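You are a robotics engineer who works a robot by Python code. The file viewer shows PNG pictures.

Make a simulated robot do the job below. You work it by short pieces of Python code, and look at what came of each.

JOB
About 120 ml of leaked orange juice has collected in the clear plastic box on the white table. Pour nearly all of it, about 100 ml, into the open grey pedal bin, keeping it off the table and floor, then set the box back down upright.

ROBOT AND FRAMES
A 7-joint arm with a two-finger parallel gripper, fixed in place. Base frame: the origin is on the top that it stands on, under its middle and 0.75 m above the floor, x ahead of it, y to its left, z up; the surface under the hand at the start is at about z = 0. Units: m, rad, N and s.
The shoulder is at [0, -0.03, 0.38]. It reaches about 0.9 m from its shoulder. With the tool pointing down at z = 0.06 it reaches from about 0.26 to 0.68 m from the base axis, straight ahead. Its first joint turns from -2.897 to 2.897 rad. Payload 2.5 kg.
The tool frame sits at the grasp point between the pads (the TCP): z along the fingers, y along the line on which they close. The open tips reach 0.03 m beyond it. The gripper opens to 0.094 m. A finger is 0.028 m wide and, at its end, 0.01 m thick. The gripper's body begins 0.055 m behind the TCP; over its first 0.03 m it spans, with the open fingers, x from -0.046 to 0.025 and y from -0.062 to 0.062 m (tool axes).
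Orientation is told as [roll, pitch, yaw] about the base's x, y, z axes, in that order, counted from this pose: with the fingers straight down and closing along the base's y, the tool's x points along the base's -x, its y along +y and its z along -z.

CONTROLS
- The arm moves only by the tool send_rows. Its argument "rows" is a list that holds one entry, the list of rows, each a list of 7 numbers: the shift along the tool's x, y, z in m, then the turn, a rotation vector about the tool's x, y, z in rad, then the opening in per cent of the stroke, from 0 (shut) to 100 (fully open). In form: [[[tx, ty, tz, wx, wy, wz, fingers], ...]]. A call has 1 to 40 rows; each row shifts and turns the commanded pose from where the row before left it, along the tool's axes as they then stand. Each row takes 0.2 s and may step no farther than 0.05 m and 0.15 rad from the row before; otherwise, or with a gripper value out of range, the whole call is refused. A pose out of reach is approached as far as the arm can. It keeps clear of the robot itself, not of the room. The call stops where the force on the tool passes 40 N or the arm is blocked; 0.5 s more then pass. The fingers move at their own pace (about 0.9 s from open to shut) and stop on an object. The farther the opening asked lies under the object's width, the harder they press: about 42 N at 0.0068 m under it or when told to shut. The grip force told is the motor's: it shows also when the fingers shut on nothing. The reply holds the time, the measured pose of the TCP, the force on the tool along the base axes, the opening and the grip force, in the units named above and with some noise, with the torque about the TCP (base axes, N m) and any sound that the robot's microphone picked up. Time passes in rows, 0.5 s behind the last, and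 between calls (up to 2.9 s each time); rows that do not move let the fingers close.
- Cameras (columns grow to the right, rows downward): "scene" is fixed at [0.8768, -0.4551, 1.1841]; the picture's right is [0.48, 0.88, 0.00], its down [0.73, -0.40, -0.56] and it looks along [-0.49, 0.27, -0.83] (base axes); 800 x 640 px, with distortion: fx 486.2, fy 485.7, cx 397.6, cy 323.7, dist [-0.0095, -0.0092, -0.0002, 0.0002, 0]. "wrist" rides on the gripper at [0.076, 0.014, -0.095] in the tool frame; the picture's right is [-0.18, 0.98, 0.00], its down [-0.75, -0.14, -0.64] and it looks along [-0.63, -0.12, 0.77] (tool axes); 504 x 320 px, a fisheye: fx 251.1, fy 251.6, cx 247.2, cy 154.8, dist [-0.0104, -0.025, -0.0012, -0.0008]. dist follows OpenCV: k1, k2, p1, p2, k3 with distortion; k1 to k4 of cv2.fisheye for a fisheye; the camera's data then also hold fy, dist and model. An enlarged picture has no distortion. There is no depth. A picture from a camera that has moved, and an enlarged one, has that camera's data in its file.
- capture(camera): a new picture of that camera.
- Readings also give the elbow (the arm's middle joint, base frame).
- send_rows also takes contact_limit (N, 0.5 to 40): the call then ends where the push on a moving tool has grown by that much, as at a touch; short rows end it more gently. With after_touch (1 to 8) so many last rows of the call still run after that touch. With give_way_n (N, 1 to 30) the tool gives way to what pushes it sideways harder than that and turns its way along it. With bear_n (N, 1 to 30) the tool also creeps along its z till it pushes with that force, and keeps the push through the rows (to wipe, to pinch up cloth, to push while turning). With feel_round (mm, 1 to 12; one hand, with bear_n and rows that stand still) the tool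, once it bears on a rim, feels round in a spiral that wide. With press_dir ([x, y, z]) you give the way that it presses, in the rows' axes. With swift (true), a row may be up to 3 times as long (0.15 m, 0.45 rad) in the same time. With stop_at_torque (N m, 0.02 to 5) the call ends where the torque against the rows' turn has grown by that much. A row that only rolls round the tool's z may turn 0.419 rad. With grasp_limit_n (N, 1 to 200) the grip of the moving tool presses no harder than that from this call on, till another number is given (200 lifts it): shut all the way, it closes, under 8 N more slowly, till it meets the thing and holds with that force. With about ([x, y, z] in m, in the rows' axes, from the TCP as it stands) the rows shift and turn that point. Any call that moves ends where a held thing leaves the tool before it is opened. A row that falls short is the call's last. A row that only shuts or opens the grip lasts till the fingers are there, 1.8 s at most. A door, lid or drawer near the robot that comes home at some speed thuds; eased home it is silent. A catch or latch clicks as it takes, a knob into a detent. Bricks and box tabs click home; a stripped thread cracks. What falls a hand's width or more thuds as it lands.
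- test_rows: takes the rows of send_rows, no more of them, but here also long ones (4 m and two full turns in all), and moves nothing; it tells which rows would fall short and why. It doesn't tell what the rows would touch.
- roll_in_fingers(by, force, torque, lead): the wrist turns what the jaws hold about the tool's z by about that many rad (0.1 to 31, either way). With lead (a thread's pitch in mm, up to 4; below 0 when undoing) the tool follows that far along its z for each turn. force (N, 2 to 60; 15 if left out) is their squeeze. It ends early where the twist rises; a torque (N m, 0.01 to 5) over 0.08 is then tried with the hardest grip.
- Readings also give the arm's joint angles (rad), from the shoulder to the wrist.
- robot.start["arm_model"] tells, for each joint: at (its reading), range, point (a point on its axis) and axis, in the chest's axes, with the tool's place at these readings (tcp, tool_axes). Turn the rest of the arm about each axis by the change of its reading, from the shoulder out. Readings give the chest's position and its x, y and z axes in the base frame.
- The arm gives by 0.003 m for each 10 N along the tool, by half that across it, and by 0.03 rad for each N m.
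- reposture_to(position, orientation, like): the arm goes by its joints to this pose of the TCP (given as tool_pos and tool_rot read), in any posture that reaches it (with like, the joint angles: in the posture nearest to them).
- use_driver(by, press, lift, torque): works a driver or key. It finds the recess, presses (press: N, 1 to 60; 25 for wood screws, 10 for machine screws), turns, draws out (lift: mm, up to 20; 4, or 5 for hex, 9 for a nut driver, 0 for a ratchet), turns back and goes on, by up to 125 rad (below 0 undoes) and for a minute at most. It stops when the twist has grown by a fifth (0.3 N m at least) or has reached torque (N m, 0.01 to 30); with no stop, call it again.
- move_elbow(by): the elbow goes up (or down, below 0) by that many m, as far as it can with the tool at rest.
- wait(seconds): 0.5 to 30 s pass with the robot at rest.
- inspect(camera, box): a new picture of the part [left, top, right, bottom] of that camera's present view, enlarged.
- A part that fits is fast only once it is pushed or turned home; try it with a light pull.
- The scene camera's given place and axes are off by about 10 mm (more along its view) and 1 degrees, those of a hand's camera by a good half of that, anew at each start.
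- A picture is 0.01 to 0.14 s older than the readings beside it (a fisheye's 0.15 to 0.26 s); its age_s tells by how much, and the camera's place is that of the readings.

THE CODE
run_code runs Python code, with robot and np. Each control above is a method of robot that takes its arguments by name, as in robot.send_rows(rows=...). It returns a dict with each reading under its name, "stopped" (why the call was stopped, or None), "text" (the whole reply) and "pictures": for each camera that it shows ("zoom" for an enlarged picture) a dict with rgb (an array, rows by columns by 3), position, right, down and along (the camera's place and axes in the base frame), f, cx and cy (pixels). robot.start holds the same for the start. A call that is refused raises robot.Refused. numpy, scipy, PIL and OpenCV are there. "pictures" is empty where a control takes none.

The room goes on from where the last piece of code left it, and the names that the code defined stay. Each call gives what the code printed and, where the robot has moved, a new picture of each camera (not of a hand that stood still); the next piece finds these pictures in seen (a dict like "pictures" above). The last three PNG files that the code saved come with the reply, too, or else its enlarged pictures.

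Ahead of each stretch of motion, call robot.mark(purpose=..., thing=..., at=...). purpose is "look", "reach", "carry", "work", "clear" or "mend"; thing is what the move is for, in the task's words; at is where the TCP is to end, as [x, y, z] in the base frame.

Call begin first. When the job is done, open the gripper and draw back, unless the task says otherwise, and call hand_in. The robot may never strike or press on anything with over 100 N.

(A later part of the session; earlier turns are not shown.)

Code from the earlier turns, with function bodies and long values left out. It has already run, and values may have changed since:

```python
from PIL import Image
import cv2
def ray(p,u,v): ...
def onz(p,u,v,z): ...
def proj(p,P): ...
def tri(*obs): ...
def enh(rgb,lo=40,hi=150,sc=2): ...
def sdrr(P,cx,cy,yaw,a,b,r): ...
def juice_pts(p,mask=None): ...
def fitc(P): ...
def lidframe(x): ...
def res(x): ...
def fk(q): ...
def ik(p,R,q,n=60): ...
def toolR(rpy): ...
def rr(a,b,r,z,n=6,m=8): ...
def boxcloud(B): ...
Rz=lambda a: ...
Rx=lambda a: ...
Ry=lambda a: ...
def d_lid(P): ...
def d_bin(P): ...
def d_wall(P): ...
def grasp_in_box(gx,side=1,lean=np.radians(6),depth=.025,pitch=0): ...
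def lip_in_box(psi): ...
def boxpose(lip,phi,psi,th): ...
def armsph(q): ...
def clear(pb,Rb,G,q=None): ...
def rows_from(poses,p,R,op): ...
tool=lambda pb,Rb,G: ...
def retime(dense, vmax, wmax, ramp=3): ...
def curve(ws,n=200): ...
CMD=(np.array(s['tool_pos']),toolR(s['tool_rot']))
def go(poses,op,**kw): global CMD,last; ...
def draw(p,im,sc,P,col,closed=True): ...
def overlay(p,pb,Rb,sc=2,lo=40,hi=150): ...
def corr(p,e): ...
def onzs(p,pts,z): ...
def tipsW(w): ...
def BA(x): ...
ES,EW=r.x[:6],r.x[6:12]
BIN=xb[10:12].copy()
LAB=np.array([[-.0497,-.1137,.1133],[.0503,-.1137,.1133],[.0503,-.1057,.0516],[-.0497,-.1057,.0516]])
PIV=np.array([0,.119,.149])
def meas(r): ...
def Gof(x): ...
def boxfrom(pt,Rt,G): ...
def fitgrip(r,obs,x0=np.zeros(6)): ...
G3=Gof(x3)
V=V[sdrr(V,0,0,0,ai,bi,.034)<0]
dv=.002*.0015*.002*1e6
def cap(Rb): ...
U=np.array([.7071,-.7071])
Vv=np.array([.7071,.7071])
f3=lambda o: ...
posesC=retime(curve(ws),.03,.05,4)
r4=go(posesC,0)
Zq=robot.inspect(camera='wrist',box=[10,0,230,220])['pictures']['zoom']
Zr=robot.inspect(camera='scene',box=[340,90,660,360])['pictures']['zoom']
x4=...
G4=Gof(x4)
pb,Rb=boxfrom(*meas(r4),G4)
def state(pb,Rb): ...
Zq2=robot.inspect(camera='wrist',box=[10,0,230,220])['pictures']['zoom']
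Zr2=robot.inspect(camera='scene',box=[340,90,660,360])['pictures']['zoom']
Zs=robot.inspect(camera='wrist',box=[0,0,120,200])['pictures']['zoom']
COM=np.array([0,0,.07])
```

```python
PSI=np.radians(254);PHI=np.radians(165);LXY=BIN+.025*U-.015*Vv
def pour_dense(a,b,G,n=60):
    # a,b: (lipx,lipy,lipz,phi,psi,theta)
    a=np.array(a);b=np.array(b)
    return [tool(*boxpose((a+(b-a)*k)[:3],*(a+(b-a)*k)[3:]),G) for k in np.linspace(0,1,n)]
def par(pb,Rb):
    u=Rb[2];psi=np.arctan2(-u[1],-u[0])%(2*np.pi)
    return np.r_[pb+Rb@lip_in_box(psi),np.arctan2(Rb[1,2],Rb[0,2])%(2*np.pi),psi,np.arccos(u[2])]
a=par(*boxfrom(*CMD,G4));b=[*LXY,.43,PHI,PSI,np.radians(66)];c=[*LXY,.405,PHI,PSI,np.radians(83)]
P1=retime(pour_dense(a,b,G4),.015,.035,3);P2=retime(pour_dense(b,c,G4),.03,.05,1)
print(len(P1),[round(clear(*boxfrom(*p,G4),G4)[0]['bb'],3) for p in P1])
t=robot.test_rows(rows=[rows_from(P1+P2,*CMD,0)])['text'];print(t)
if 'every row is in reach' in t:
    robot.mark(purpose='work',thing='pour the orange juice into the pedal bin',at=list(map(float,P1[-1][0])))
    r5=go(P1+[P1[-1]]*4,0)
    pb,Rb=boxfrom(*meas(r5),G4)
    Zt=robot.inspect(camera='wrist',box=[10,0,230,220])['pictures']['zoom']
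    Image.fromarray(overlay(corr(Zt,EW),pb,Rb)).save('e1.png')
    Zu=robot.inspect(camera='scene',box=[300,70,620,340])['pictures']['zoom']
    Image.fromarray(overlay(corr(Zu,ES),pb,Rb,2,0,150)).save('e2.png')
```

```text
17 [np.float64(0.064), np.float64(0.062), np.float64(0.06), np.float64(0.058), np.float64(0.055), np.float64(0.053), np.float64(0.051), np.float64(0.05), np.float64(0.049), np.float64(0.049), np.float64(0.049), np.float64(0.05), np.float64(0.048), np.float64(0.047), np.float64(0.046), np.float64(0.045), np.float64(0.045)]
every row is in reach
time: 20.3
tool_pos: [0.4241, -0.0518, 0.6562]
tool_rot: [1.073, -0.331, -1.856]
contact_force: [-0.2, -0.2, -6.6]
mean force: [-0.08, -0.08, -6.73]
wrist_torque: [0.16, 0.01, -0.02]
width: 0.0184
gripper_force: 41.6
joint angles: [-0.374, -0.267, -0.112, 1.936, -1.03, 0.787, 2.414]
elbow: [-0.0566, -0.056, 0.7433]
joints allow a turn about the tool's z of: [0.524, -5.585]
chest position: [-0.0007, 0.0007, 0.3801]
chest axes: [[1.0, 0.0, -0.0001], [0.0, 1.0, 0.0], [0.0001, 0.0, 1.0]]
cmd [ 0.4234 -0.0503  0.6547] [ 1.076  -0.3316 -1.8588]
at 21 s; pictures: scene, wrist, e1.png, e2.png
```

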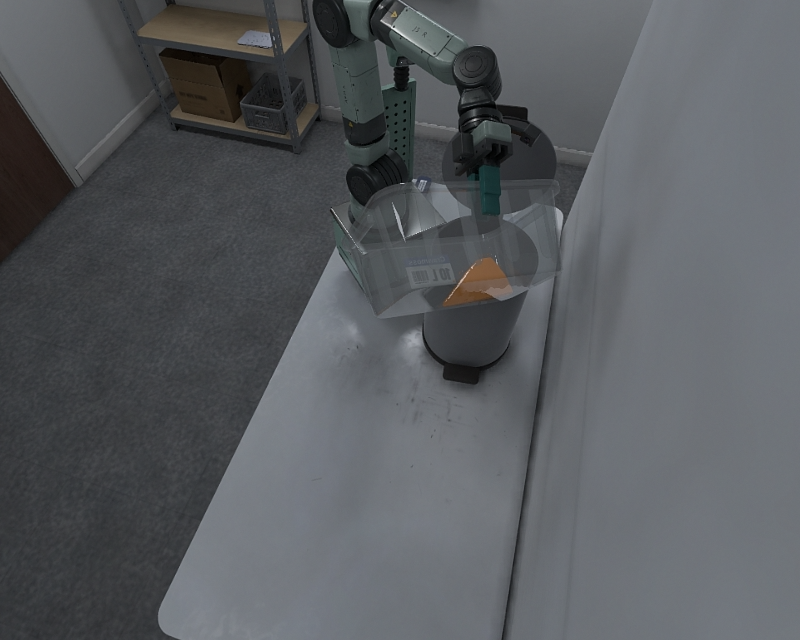

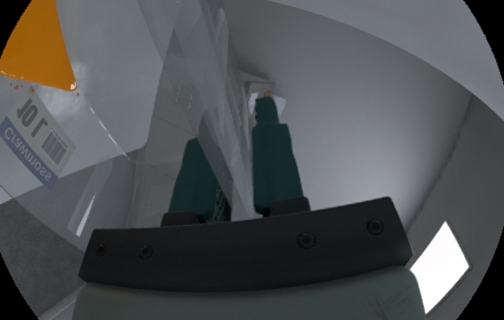

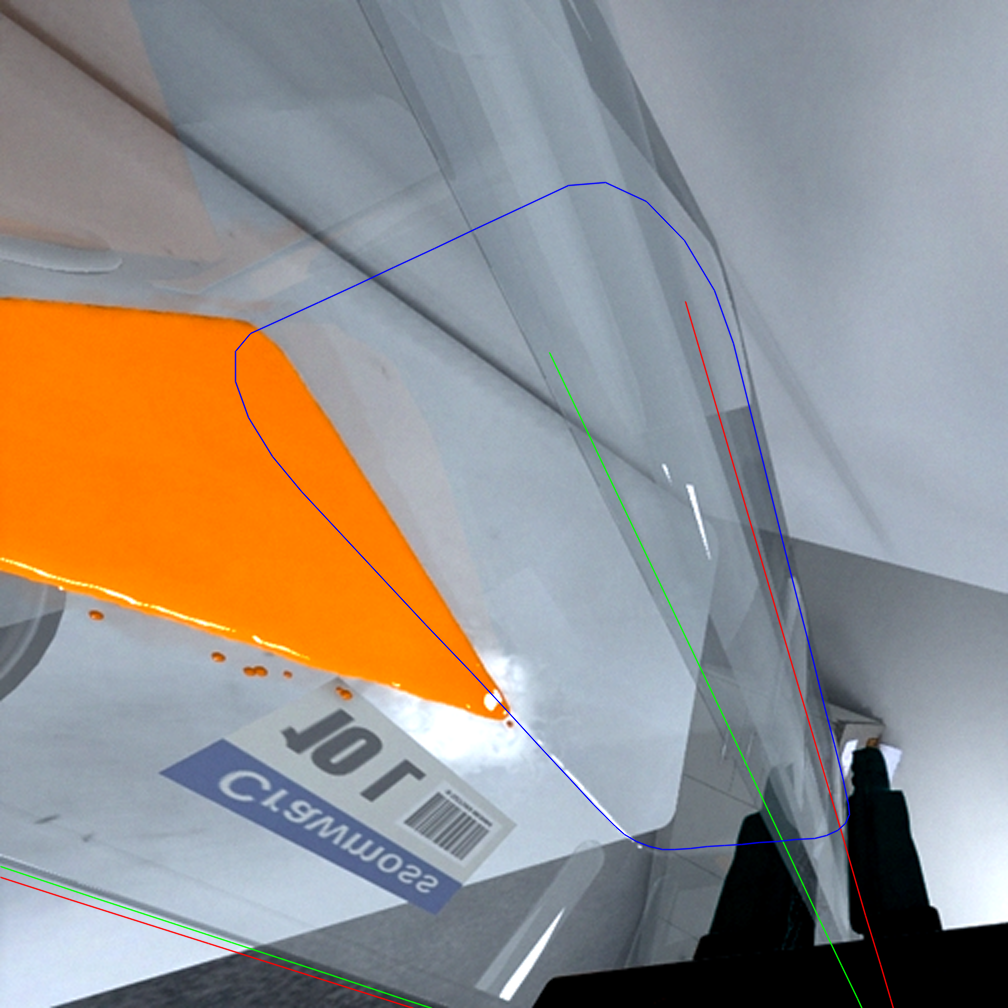

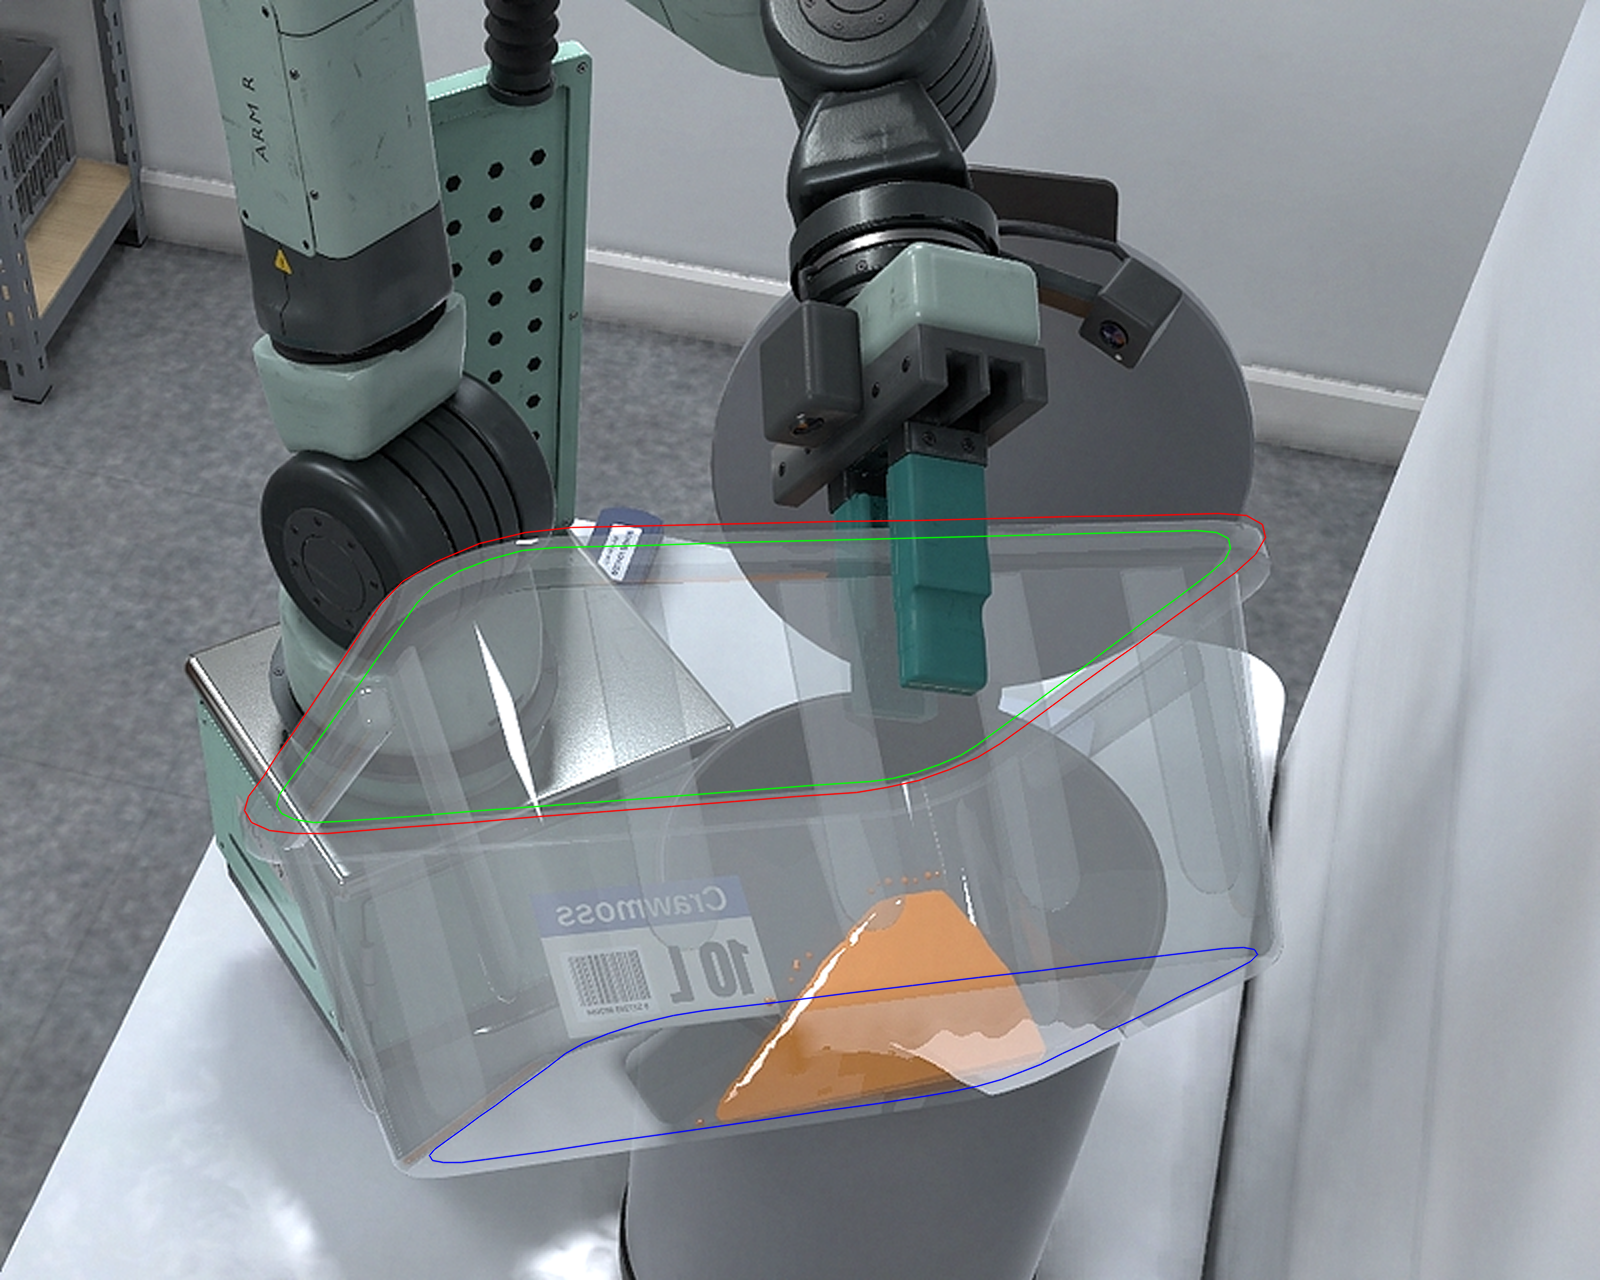

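```python
x5=fitgrip(r5,[(corr(Zt,EW),LAB,np.array([(159,772),(437,915),(518,826),(339,678)])/2,.001),(corr(Zu,ES),LAB,np.array([(737,875),(528,895),(569,1038),(779,1013)])/2,.002)])
G5=Gof(x5);pb,Rb=boxfrom(*meas(r5),G5);state(pb,Rb)
def jmask(p,th=40):
    r=p['rgb'].astype(int);m=((r[...,0]-r[...,2])>th).astype(np.uint8)
    cs,_=cv2.findContours(m,cv2.RETR_EXTERNAL,cv2.CHAIN_APPROX_NONE);o=np.zeros_like(m)
    if cs: cv2.fillConvexPoly(o,cv2.convexHull(max(cs,key=cv2.contourArea)),1)
    return o
def mmask(p,pb,Rb,vol):
    h=V@Rb[2];n=int(vol/dv);P=V[np.argpartition(h,n)[:n]]@Rb.T+pb
    hull=cv2.convexHull(proj(p,P).astype(np.float32));o=np.zeros(p['rgb'].shape[:2],np.uint8)
    cv2.fillConvexPoly(o,np.round(hull).astype(np.int32),1);return o,hull
def gauge(p,pb,Rb,vols,th=40):
    m=jmask(p,th);A=[mmask(p,pb,Rb,v)[0].sum() for v in vols]
    return float(np.interp(m.sum(),A,vols))
def show(p,pb,Rb,vols,name,sc=2):
    im=enh(p['rgb'],0,170,sc)
    for v,c in zip(vols,[(255,0,0),(0,255,0),(0,0,255)]):
        cv2.polylines(im,[np.round(mmask(p,pb,Rb,v)[1]*sc).astype(np.int32)],True,c,1)
    Image.fromarray(im).save(name)
vols=[2,4,7,10,15,20,30,45,60,80,100,120,140,170,200]
Zv=robot.inspect(camera='scene',box=[420,215,550,320])['pictures']['zoom']
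print('now',gauge(corr(Zt,EW),pb,Rb,vols,70),gauge(corr(Zv,ES),pb,Rb,vols,25))
b4=boxfrom(*meas(r4),G4);print('at41',gauge(corr(Zq,EW),*b4,vols,70),gauge(corr(Zr,ES),*b4,vols,20))
show(corr(Zt,EW),pb,Rb,[120],'e1.png');show(corr(Zv,ES),pb,Rb,[120],'e2.png')
```

```text
shift [0.001  0.0001 0.0005] deg [-1.4264  8.7996 -0.9947] res 0.9772715667664134
tilt 65.59 psi 253.8 phi 165.0 lip [0.3132 0.0517 0.4323] cap 266
now 114.25065731814198 93.12486521457839
at41 115.63914780292943 200.0
at 21 s; pictures: e1.png, e2.png
```

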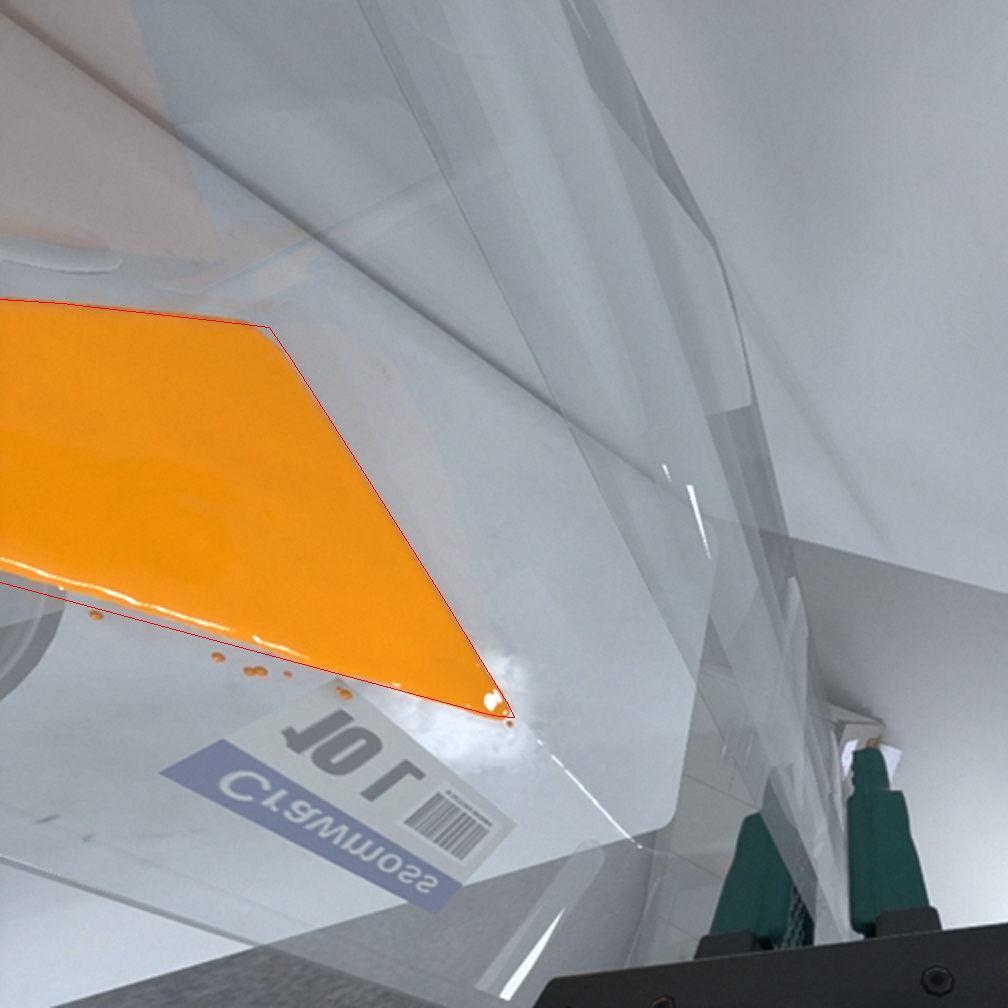

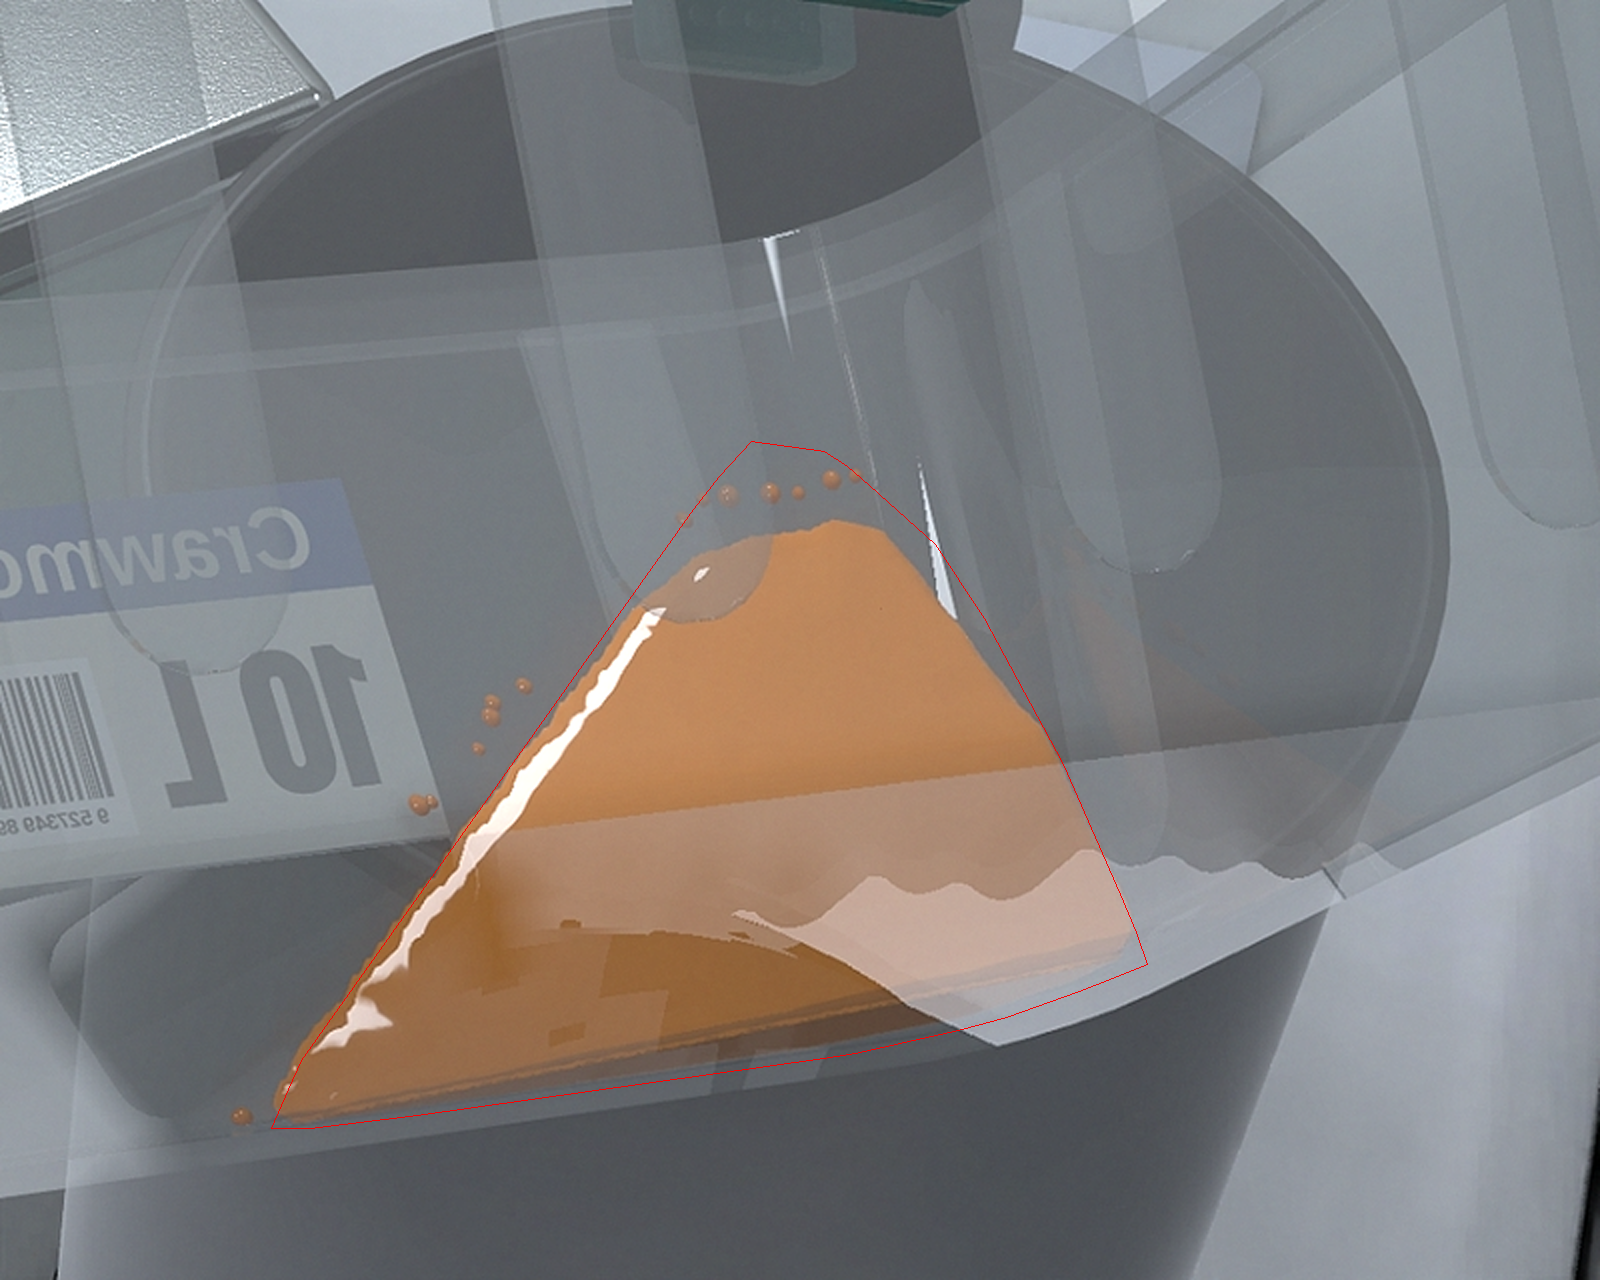

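```python
LXY=BIN+.02*U-.012*Vv
a=par(*boxfrom(*CMD,G5));b=[*LXY,.406,PHI,PSI,np.radians(78)]
P3=retime(pour_dense(a,b,G5),.01,.011,2)
print(len(P3),f3(clear(*boxfrom(*P3[len(P3)//2],G5),G5)[0]),f3(clear(*boxfrom(*P3[-1],G5),G5)[0]))
robot.mark(purpose='work',thing='pour the orange juice into the pedal bin',at=list(map(float,P3[-1][0])))
r6=go(P3+[P3[-1]]*7,0)
def look(r,G,sv):
    global Zt,Zv
    pb,Rb=boxfrom(*meas(r),G);state(pb,Rb)
    Zt=robot.inspect(camera='wrist',box=[10,0,230,220])['pictures']['zoom']
    Zv=robot.inspect(camera='scene',box=[420,215,550,320])['pictures']['zoom']
    print('gauge',gauge(corr(Zt,EW),pb,Rb,vols,70),gauge(corr(Zv,ES),pb,Rb,vols,25))
    show(corr(Zt,EW),pb,Rb,sv,'e1.png');show(corr(Zv,ES),pb,Rb,sv,'e2.png')
look(r6,G5,[15,30,60])
```

```text
22 {'bw': 0.089, 'bb': 0.047, 'bl': 0.131, 'gl': 0.088, 'gw': 0.171} {'bw': 0.093, 'bb': 0.045, 'bl': 0.128, 'gl': 0.061, 'gw': 0.182}
time: 27.1
tool_pos: [0.3744, -0.0325, 0.6541]
tool_rot: [1.299, -0.312, -1.931]
contact_force: [0.5, 0.2, -6.3]
mean force: [0.06, -0.03, -6.32]
wrist_torque: [0.18, 0.14, -0.03]
width: 0.0184
gripper_force: 42.1
joint angles: [-0.297, -0.415, 0.066, 2.171, -1.361, 0.78, 2.819]
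elbow: [-0.1106, -0.0625, 0.7291]
joints allow a turn about the tool's z of: [0.175, -5.76]
chest position: [-0.0007, 0.0007, 0.3801]
chest axes: [[1.0, 0.0, -0.0001], [0.0, 1.0, 0.0], [0.0001, 0.0, 1.0]]
cmd [ 0.3735 -0.0318  0.6532] [ 1.3007 -0.3145 -1.9292]
tilt 77.92 psi 254.2 phi 164.9 lip [0.3132 0.0592 0.4072] cap 15
gauge 63.603711463633644 57.847479185938944
at 27 s; pictures: scene, wrist, e1.png, e2.png
```

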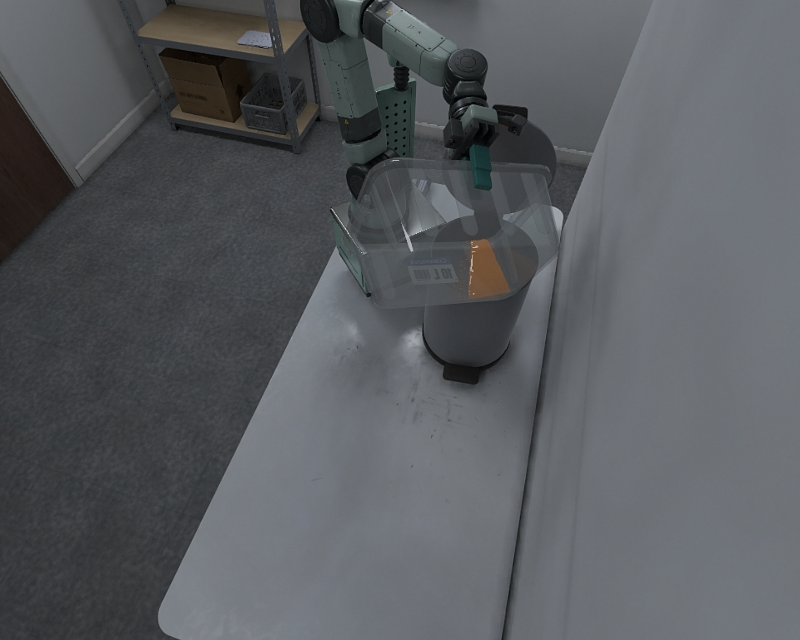

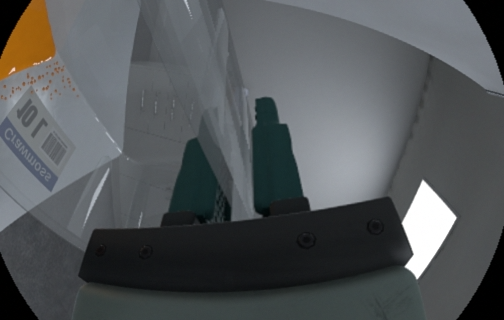

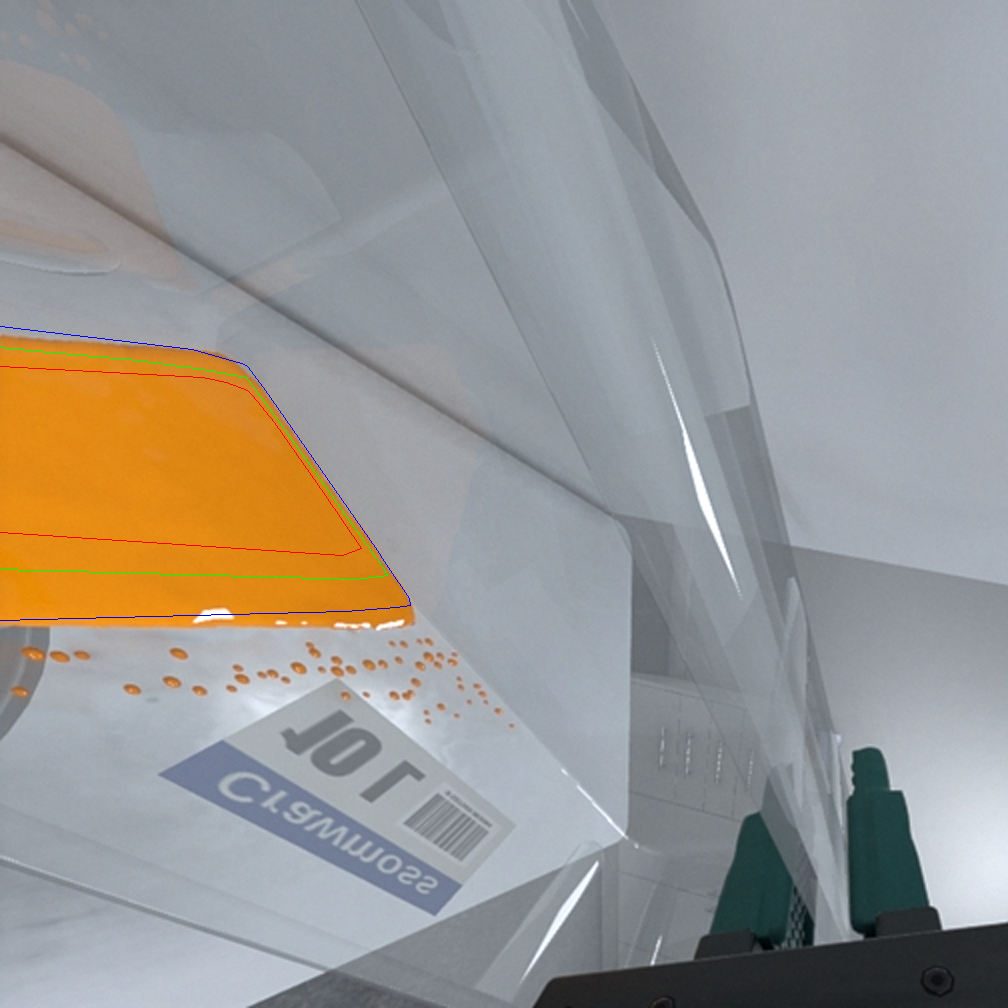

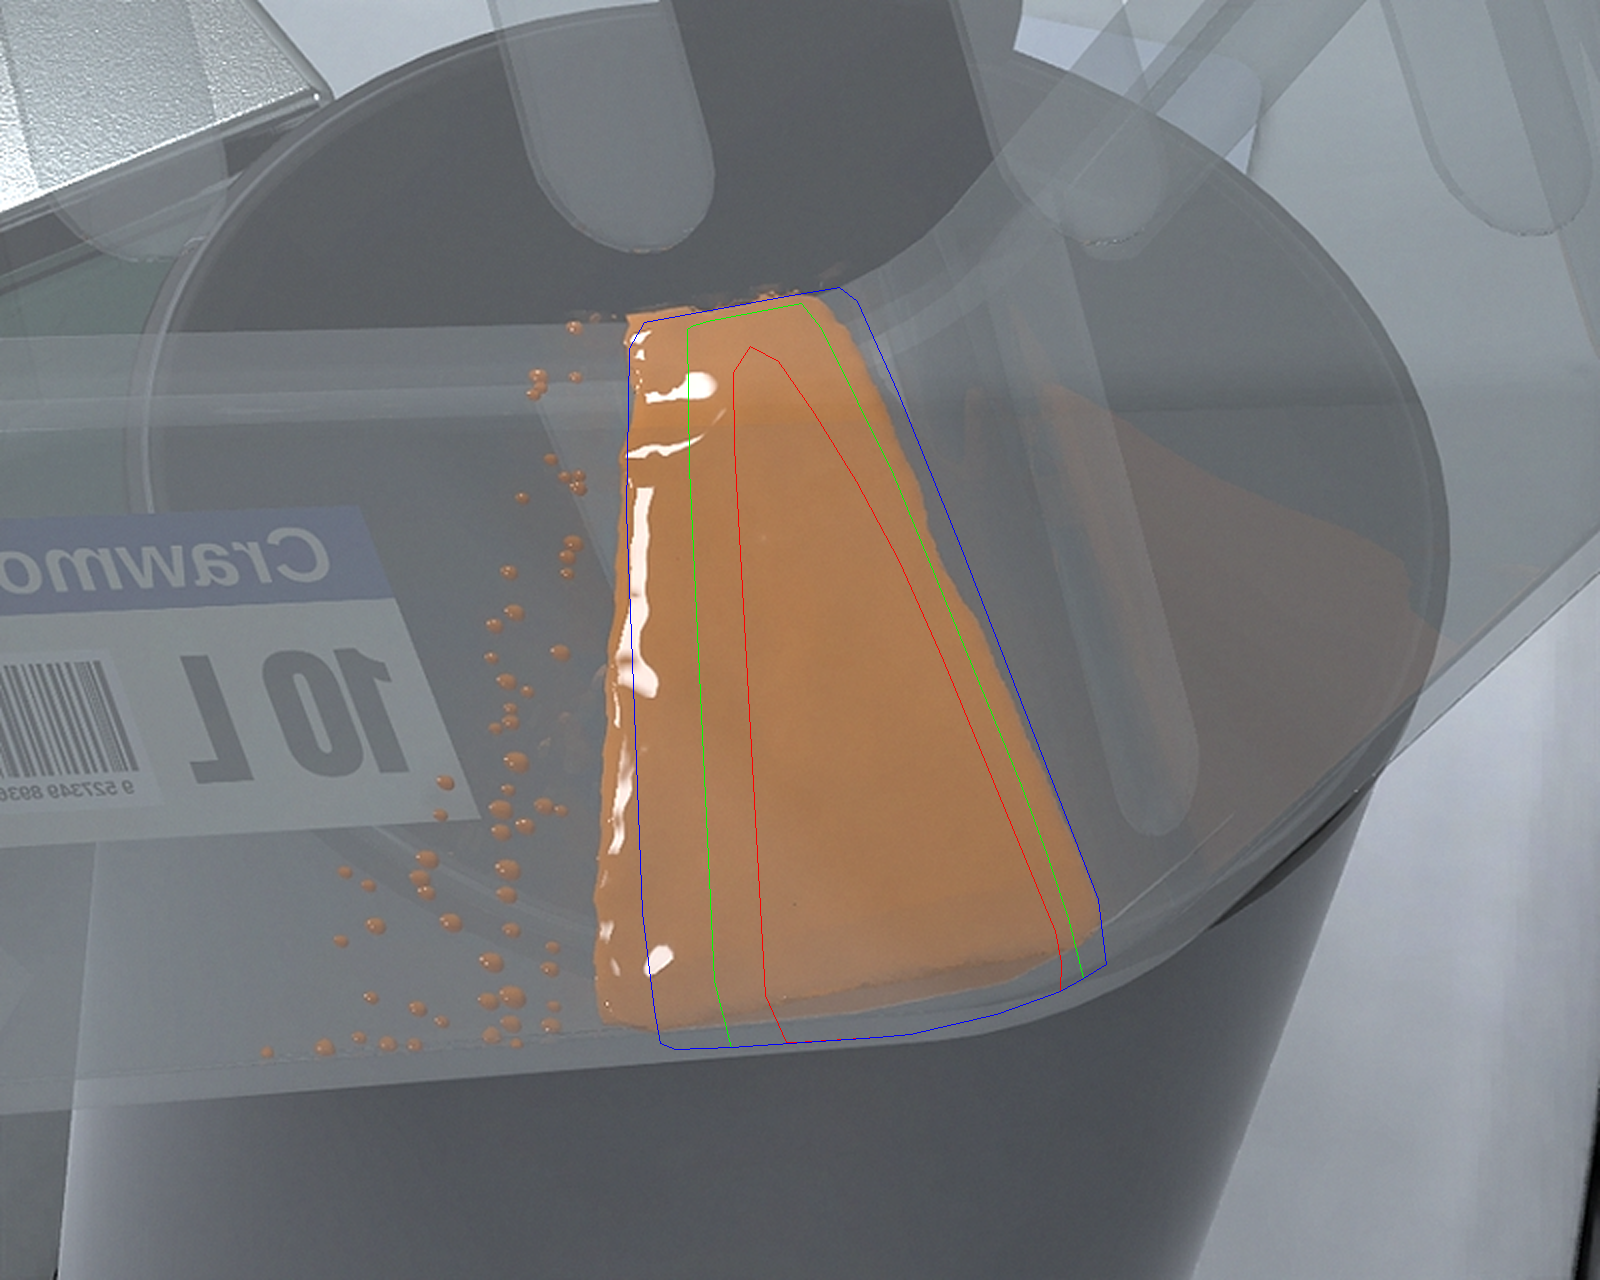

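```python
look(r6,G5,[15,30,60])
Zw=robot.inspect(camera='scene',box=[380,200,600,400])['pictures']['zoom'];Image.fromarray(enh(Zw['rgb'],0,170,2)).save('e3.png')
a=par(*boxfrom(*CMD,G5))
for th,phi,psi in((82,167,253),(85,169,252),(88,171,251)):
    b=[*LXY,.408,np.radians(phi),np.radians(psi),np.radians(th)]
    P4=retime(pour_dense(a,b,G5),.01,.011,2);q,e=ik(*P4[-1],r6['joint angles'])
    print(th,q,e,f3(clear(*boxfrom(*P4[-1],G5),G5,q)[0]),robot.test_rows(rows=[rows_from(P4,*CMD,0)])['text'])
```

```text
tilt 77.92 psi 254.2 phi 164.9 lip [0.3132 0.0592 0.4072] cap 15
gauge 50.63096500530223 43.1895
82 [-0.2929 -0.4646  0.1055  2.2224 -1.4512  0.7708  2.8936] 1.9646026326886382e-06 {'bw': 0.092, 'bb': 0.055, 'bl': 0.126, 'gl': 0.052, 'gw': 0.19, 'al': 0.062, 'ab': 0.122} every row is in reach
85 [-0.2888 -0.4997  0.1298  2.2623 -1.5247  0.754   2.9505] 1.8319114003715755e-08 {'bw': 0.091, 'bb': 0.06, 'bl': 0.122, 'gl': 0.047, 'gw': 0.195, 'al': 0.057, 'ab': 0.122} every row is in reach
88 [-0.2974 -0.5351  0.1449  2.3041 -1.6042  0.7461  3.002 ] 0.010562389476389319 {'bw': 0.09, 'bb': 0.066, 'bl': 0.11, 'gl': 0.045, 'gw': 0.202, 'al': 0.055, 'ab': 0.122} every row is in reach
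at 33 s; pictures: scene, wrist, e1.png, e2.png, e3.png
```

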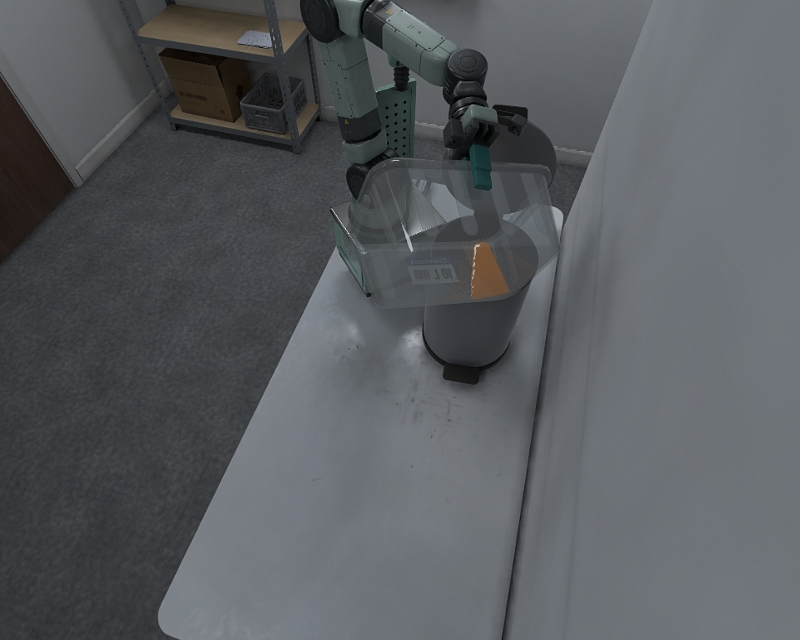

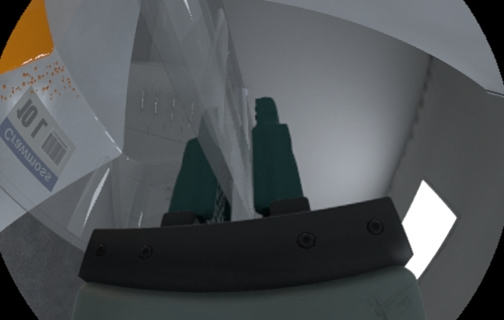

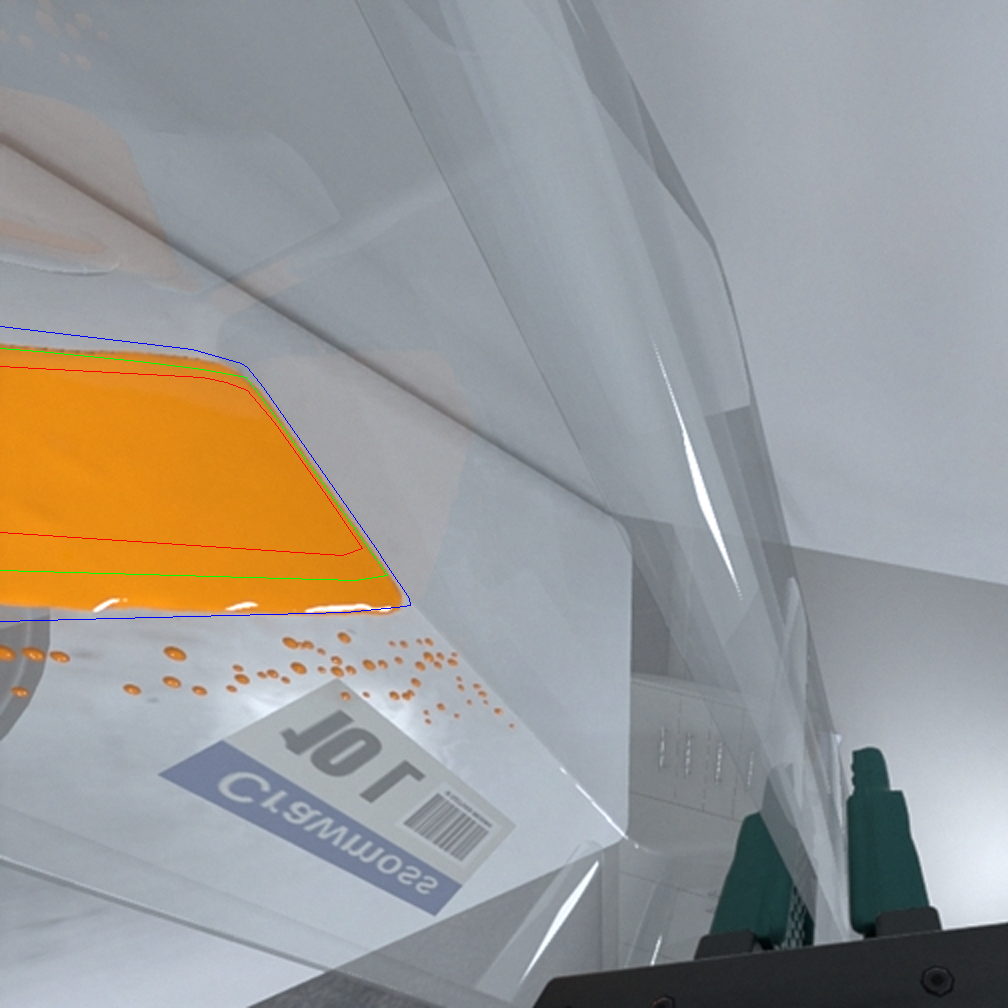

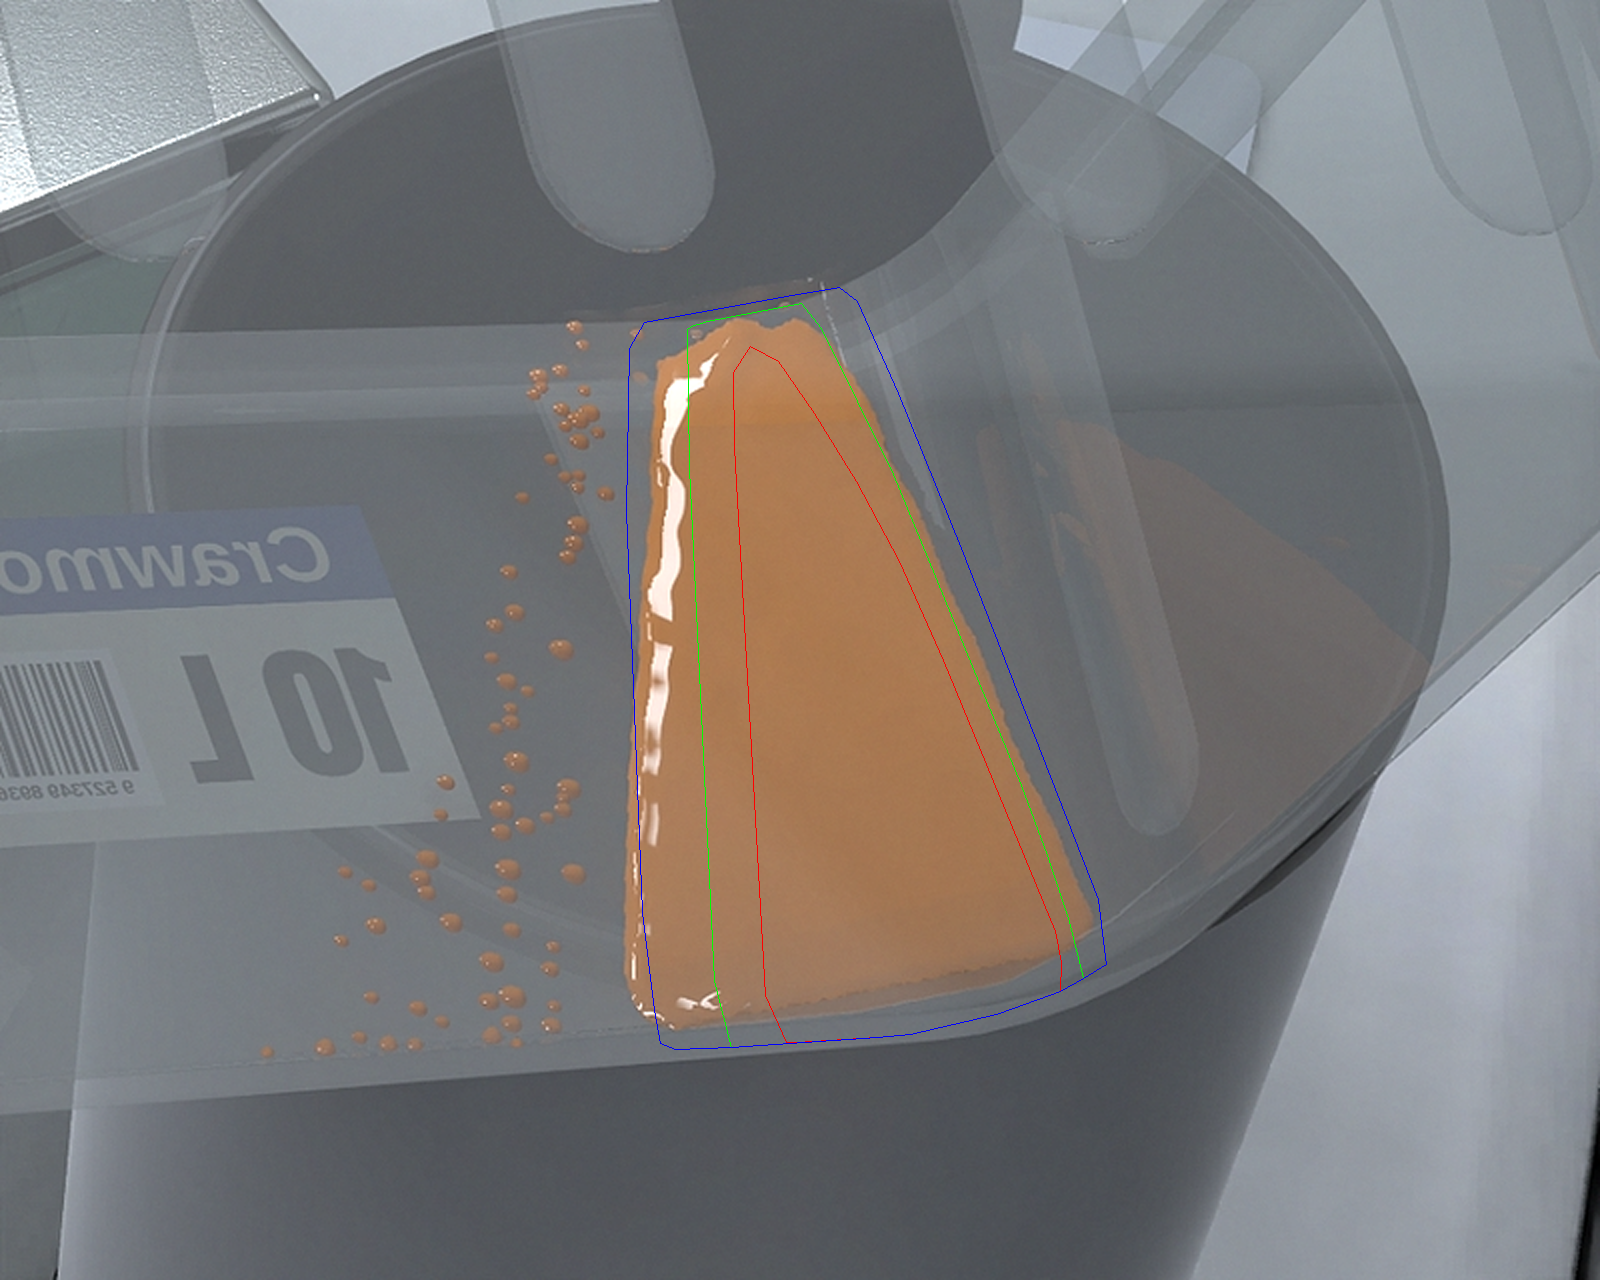

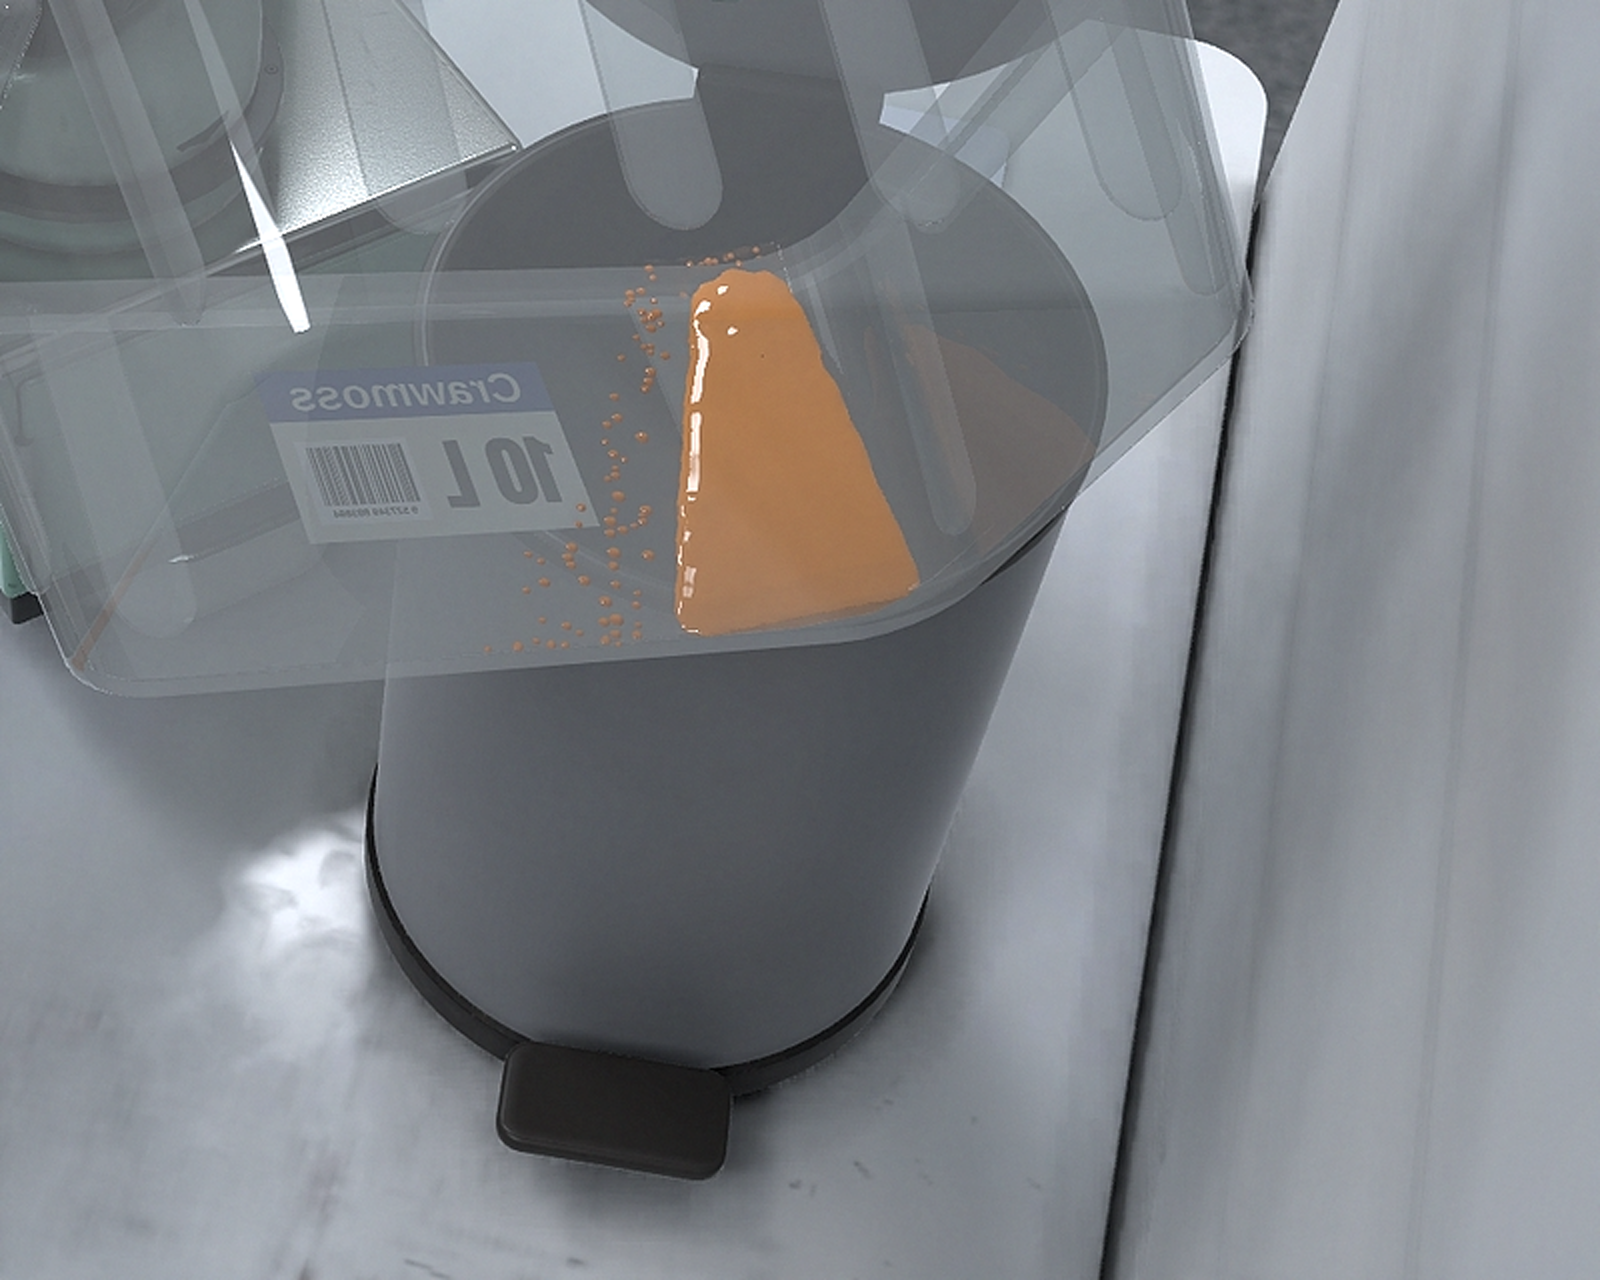

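```python
look(r6,G5,[15,30,60])
a=par(*boxfrom(*CMD,G5));b=[*LXY,.405,np.radians(166.5),np.radians(253),np.radians(81.3)]
P4=retime(pour_dense(a,b,G5),.01,.014,2)
robot.mark(purpose='work',thing='pour the orange juice into the pedal bin',at=list(map(float,P4[-1][0])))
r7=go(P4+[P4[-1]]*8,0)
look(r7,G5,[10,20,30])
```

```text
tilt 77.92 psi 254.2 phi 164.9 lip [0.3132 0.0592 0.4072] cap 15
gauge 50.67338282078473 42.765
time: 37.3
tool_pos: [0.3639, -0.0251, 0.6577]
tool_rot: [1.366, -0.328, -1.923]
contact_force: [-0.7, 0.5, -6.4]
mean force: [-0.07, -0.07, -5.7]
wrist_torque: [0.24, 0.19, 0.0]
width: 0.0184
gripper_force: 41.6
joint angles: [-0.286, -0.454, 0.103, 2.224, -1.45, 0.771, 2.897]
elbow: [-0.1215, -0.0607, 0.7252]
joints allow a turn about the tool's z of: [0.0, -5.934]
chest position: [-0.0007, 0.0007, 0.3801]
chest axes: [[1.0, 0.0, -0.0001], [0.0, 1.0, 0.0], [0.0001, 0.0, 1.0]]
cmd [ 0.363  -0.023   0.6578] [ 1.363  -0.3256 -1.9195]
tilt 81.45 psi 252.8 phi 166.3 lip [0.3139 0.0565 0.4045] cap 0
gauge 18.77016129032258 14.433374844333748
at 37 s; pictures: scene, wrist, e1.png, e2.png
```

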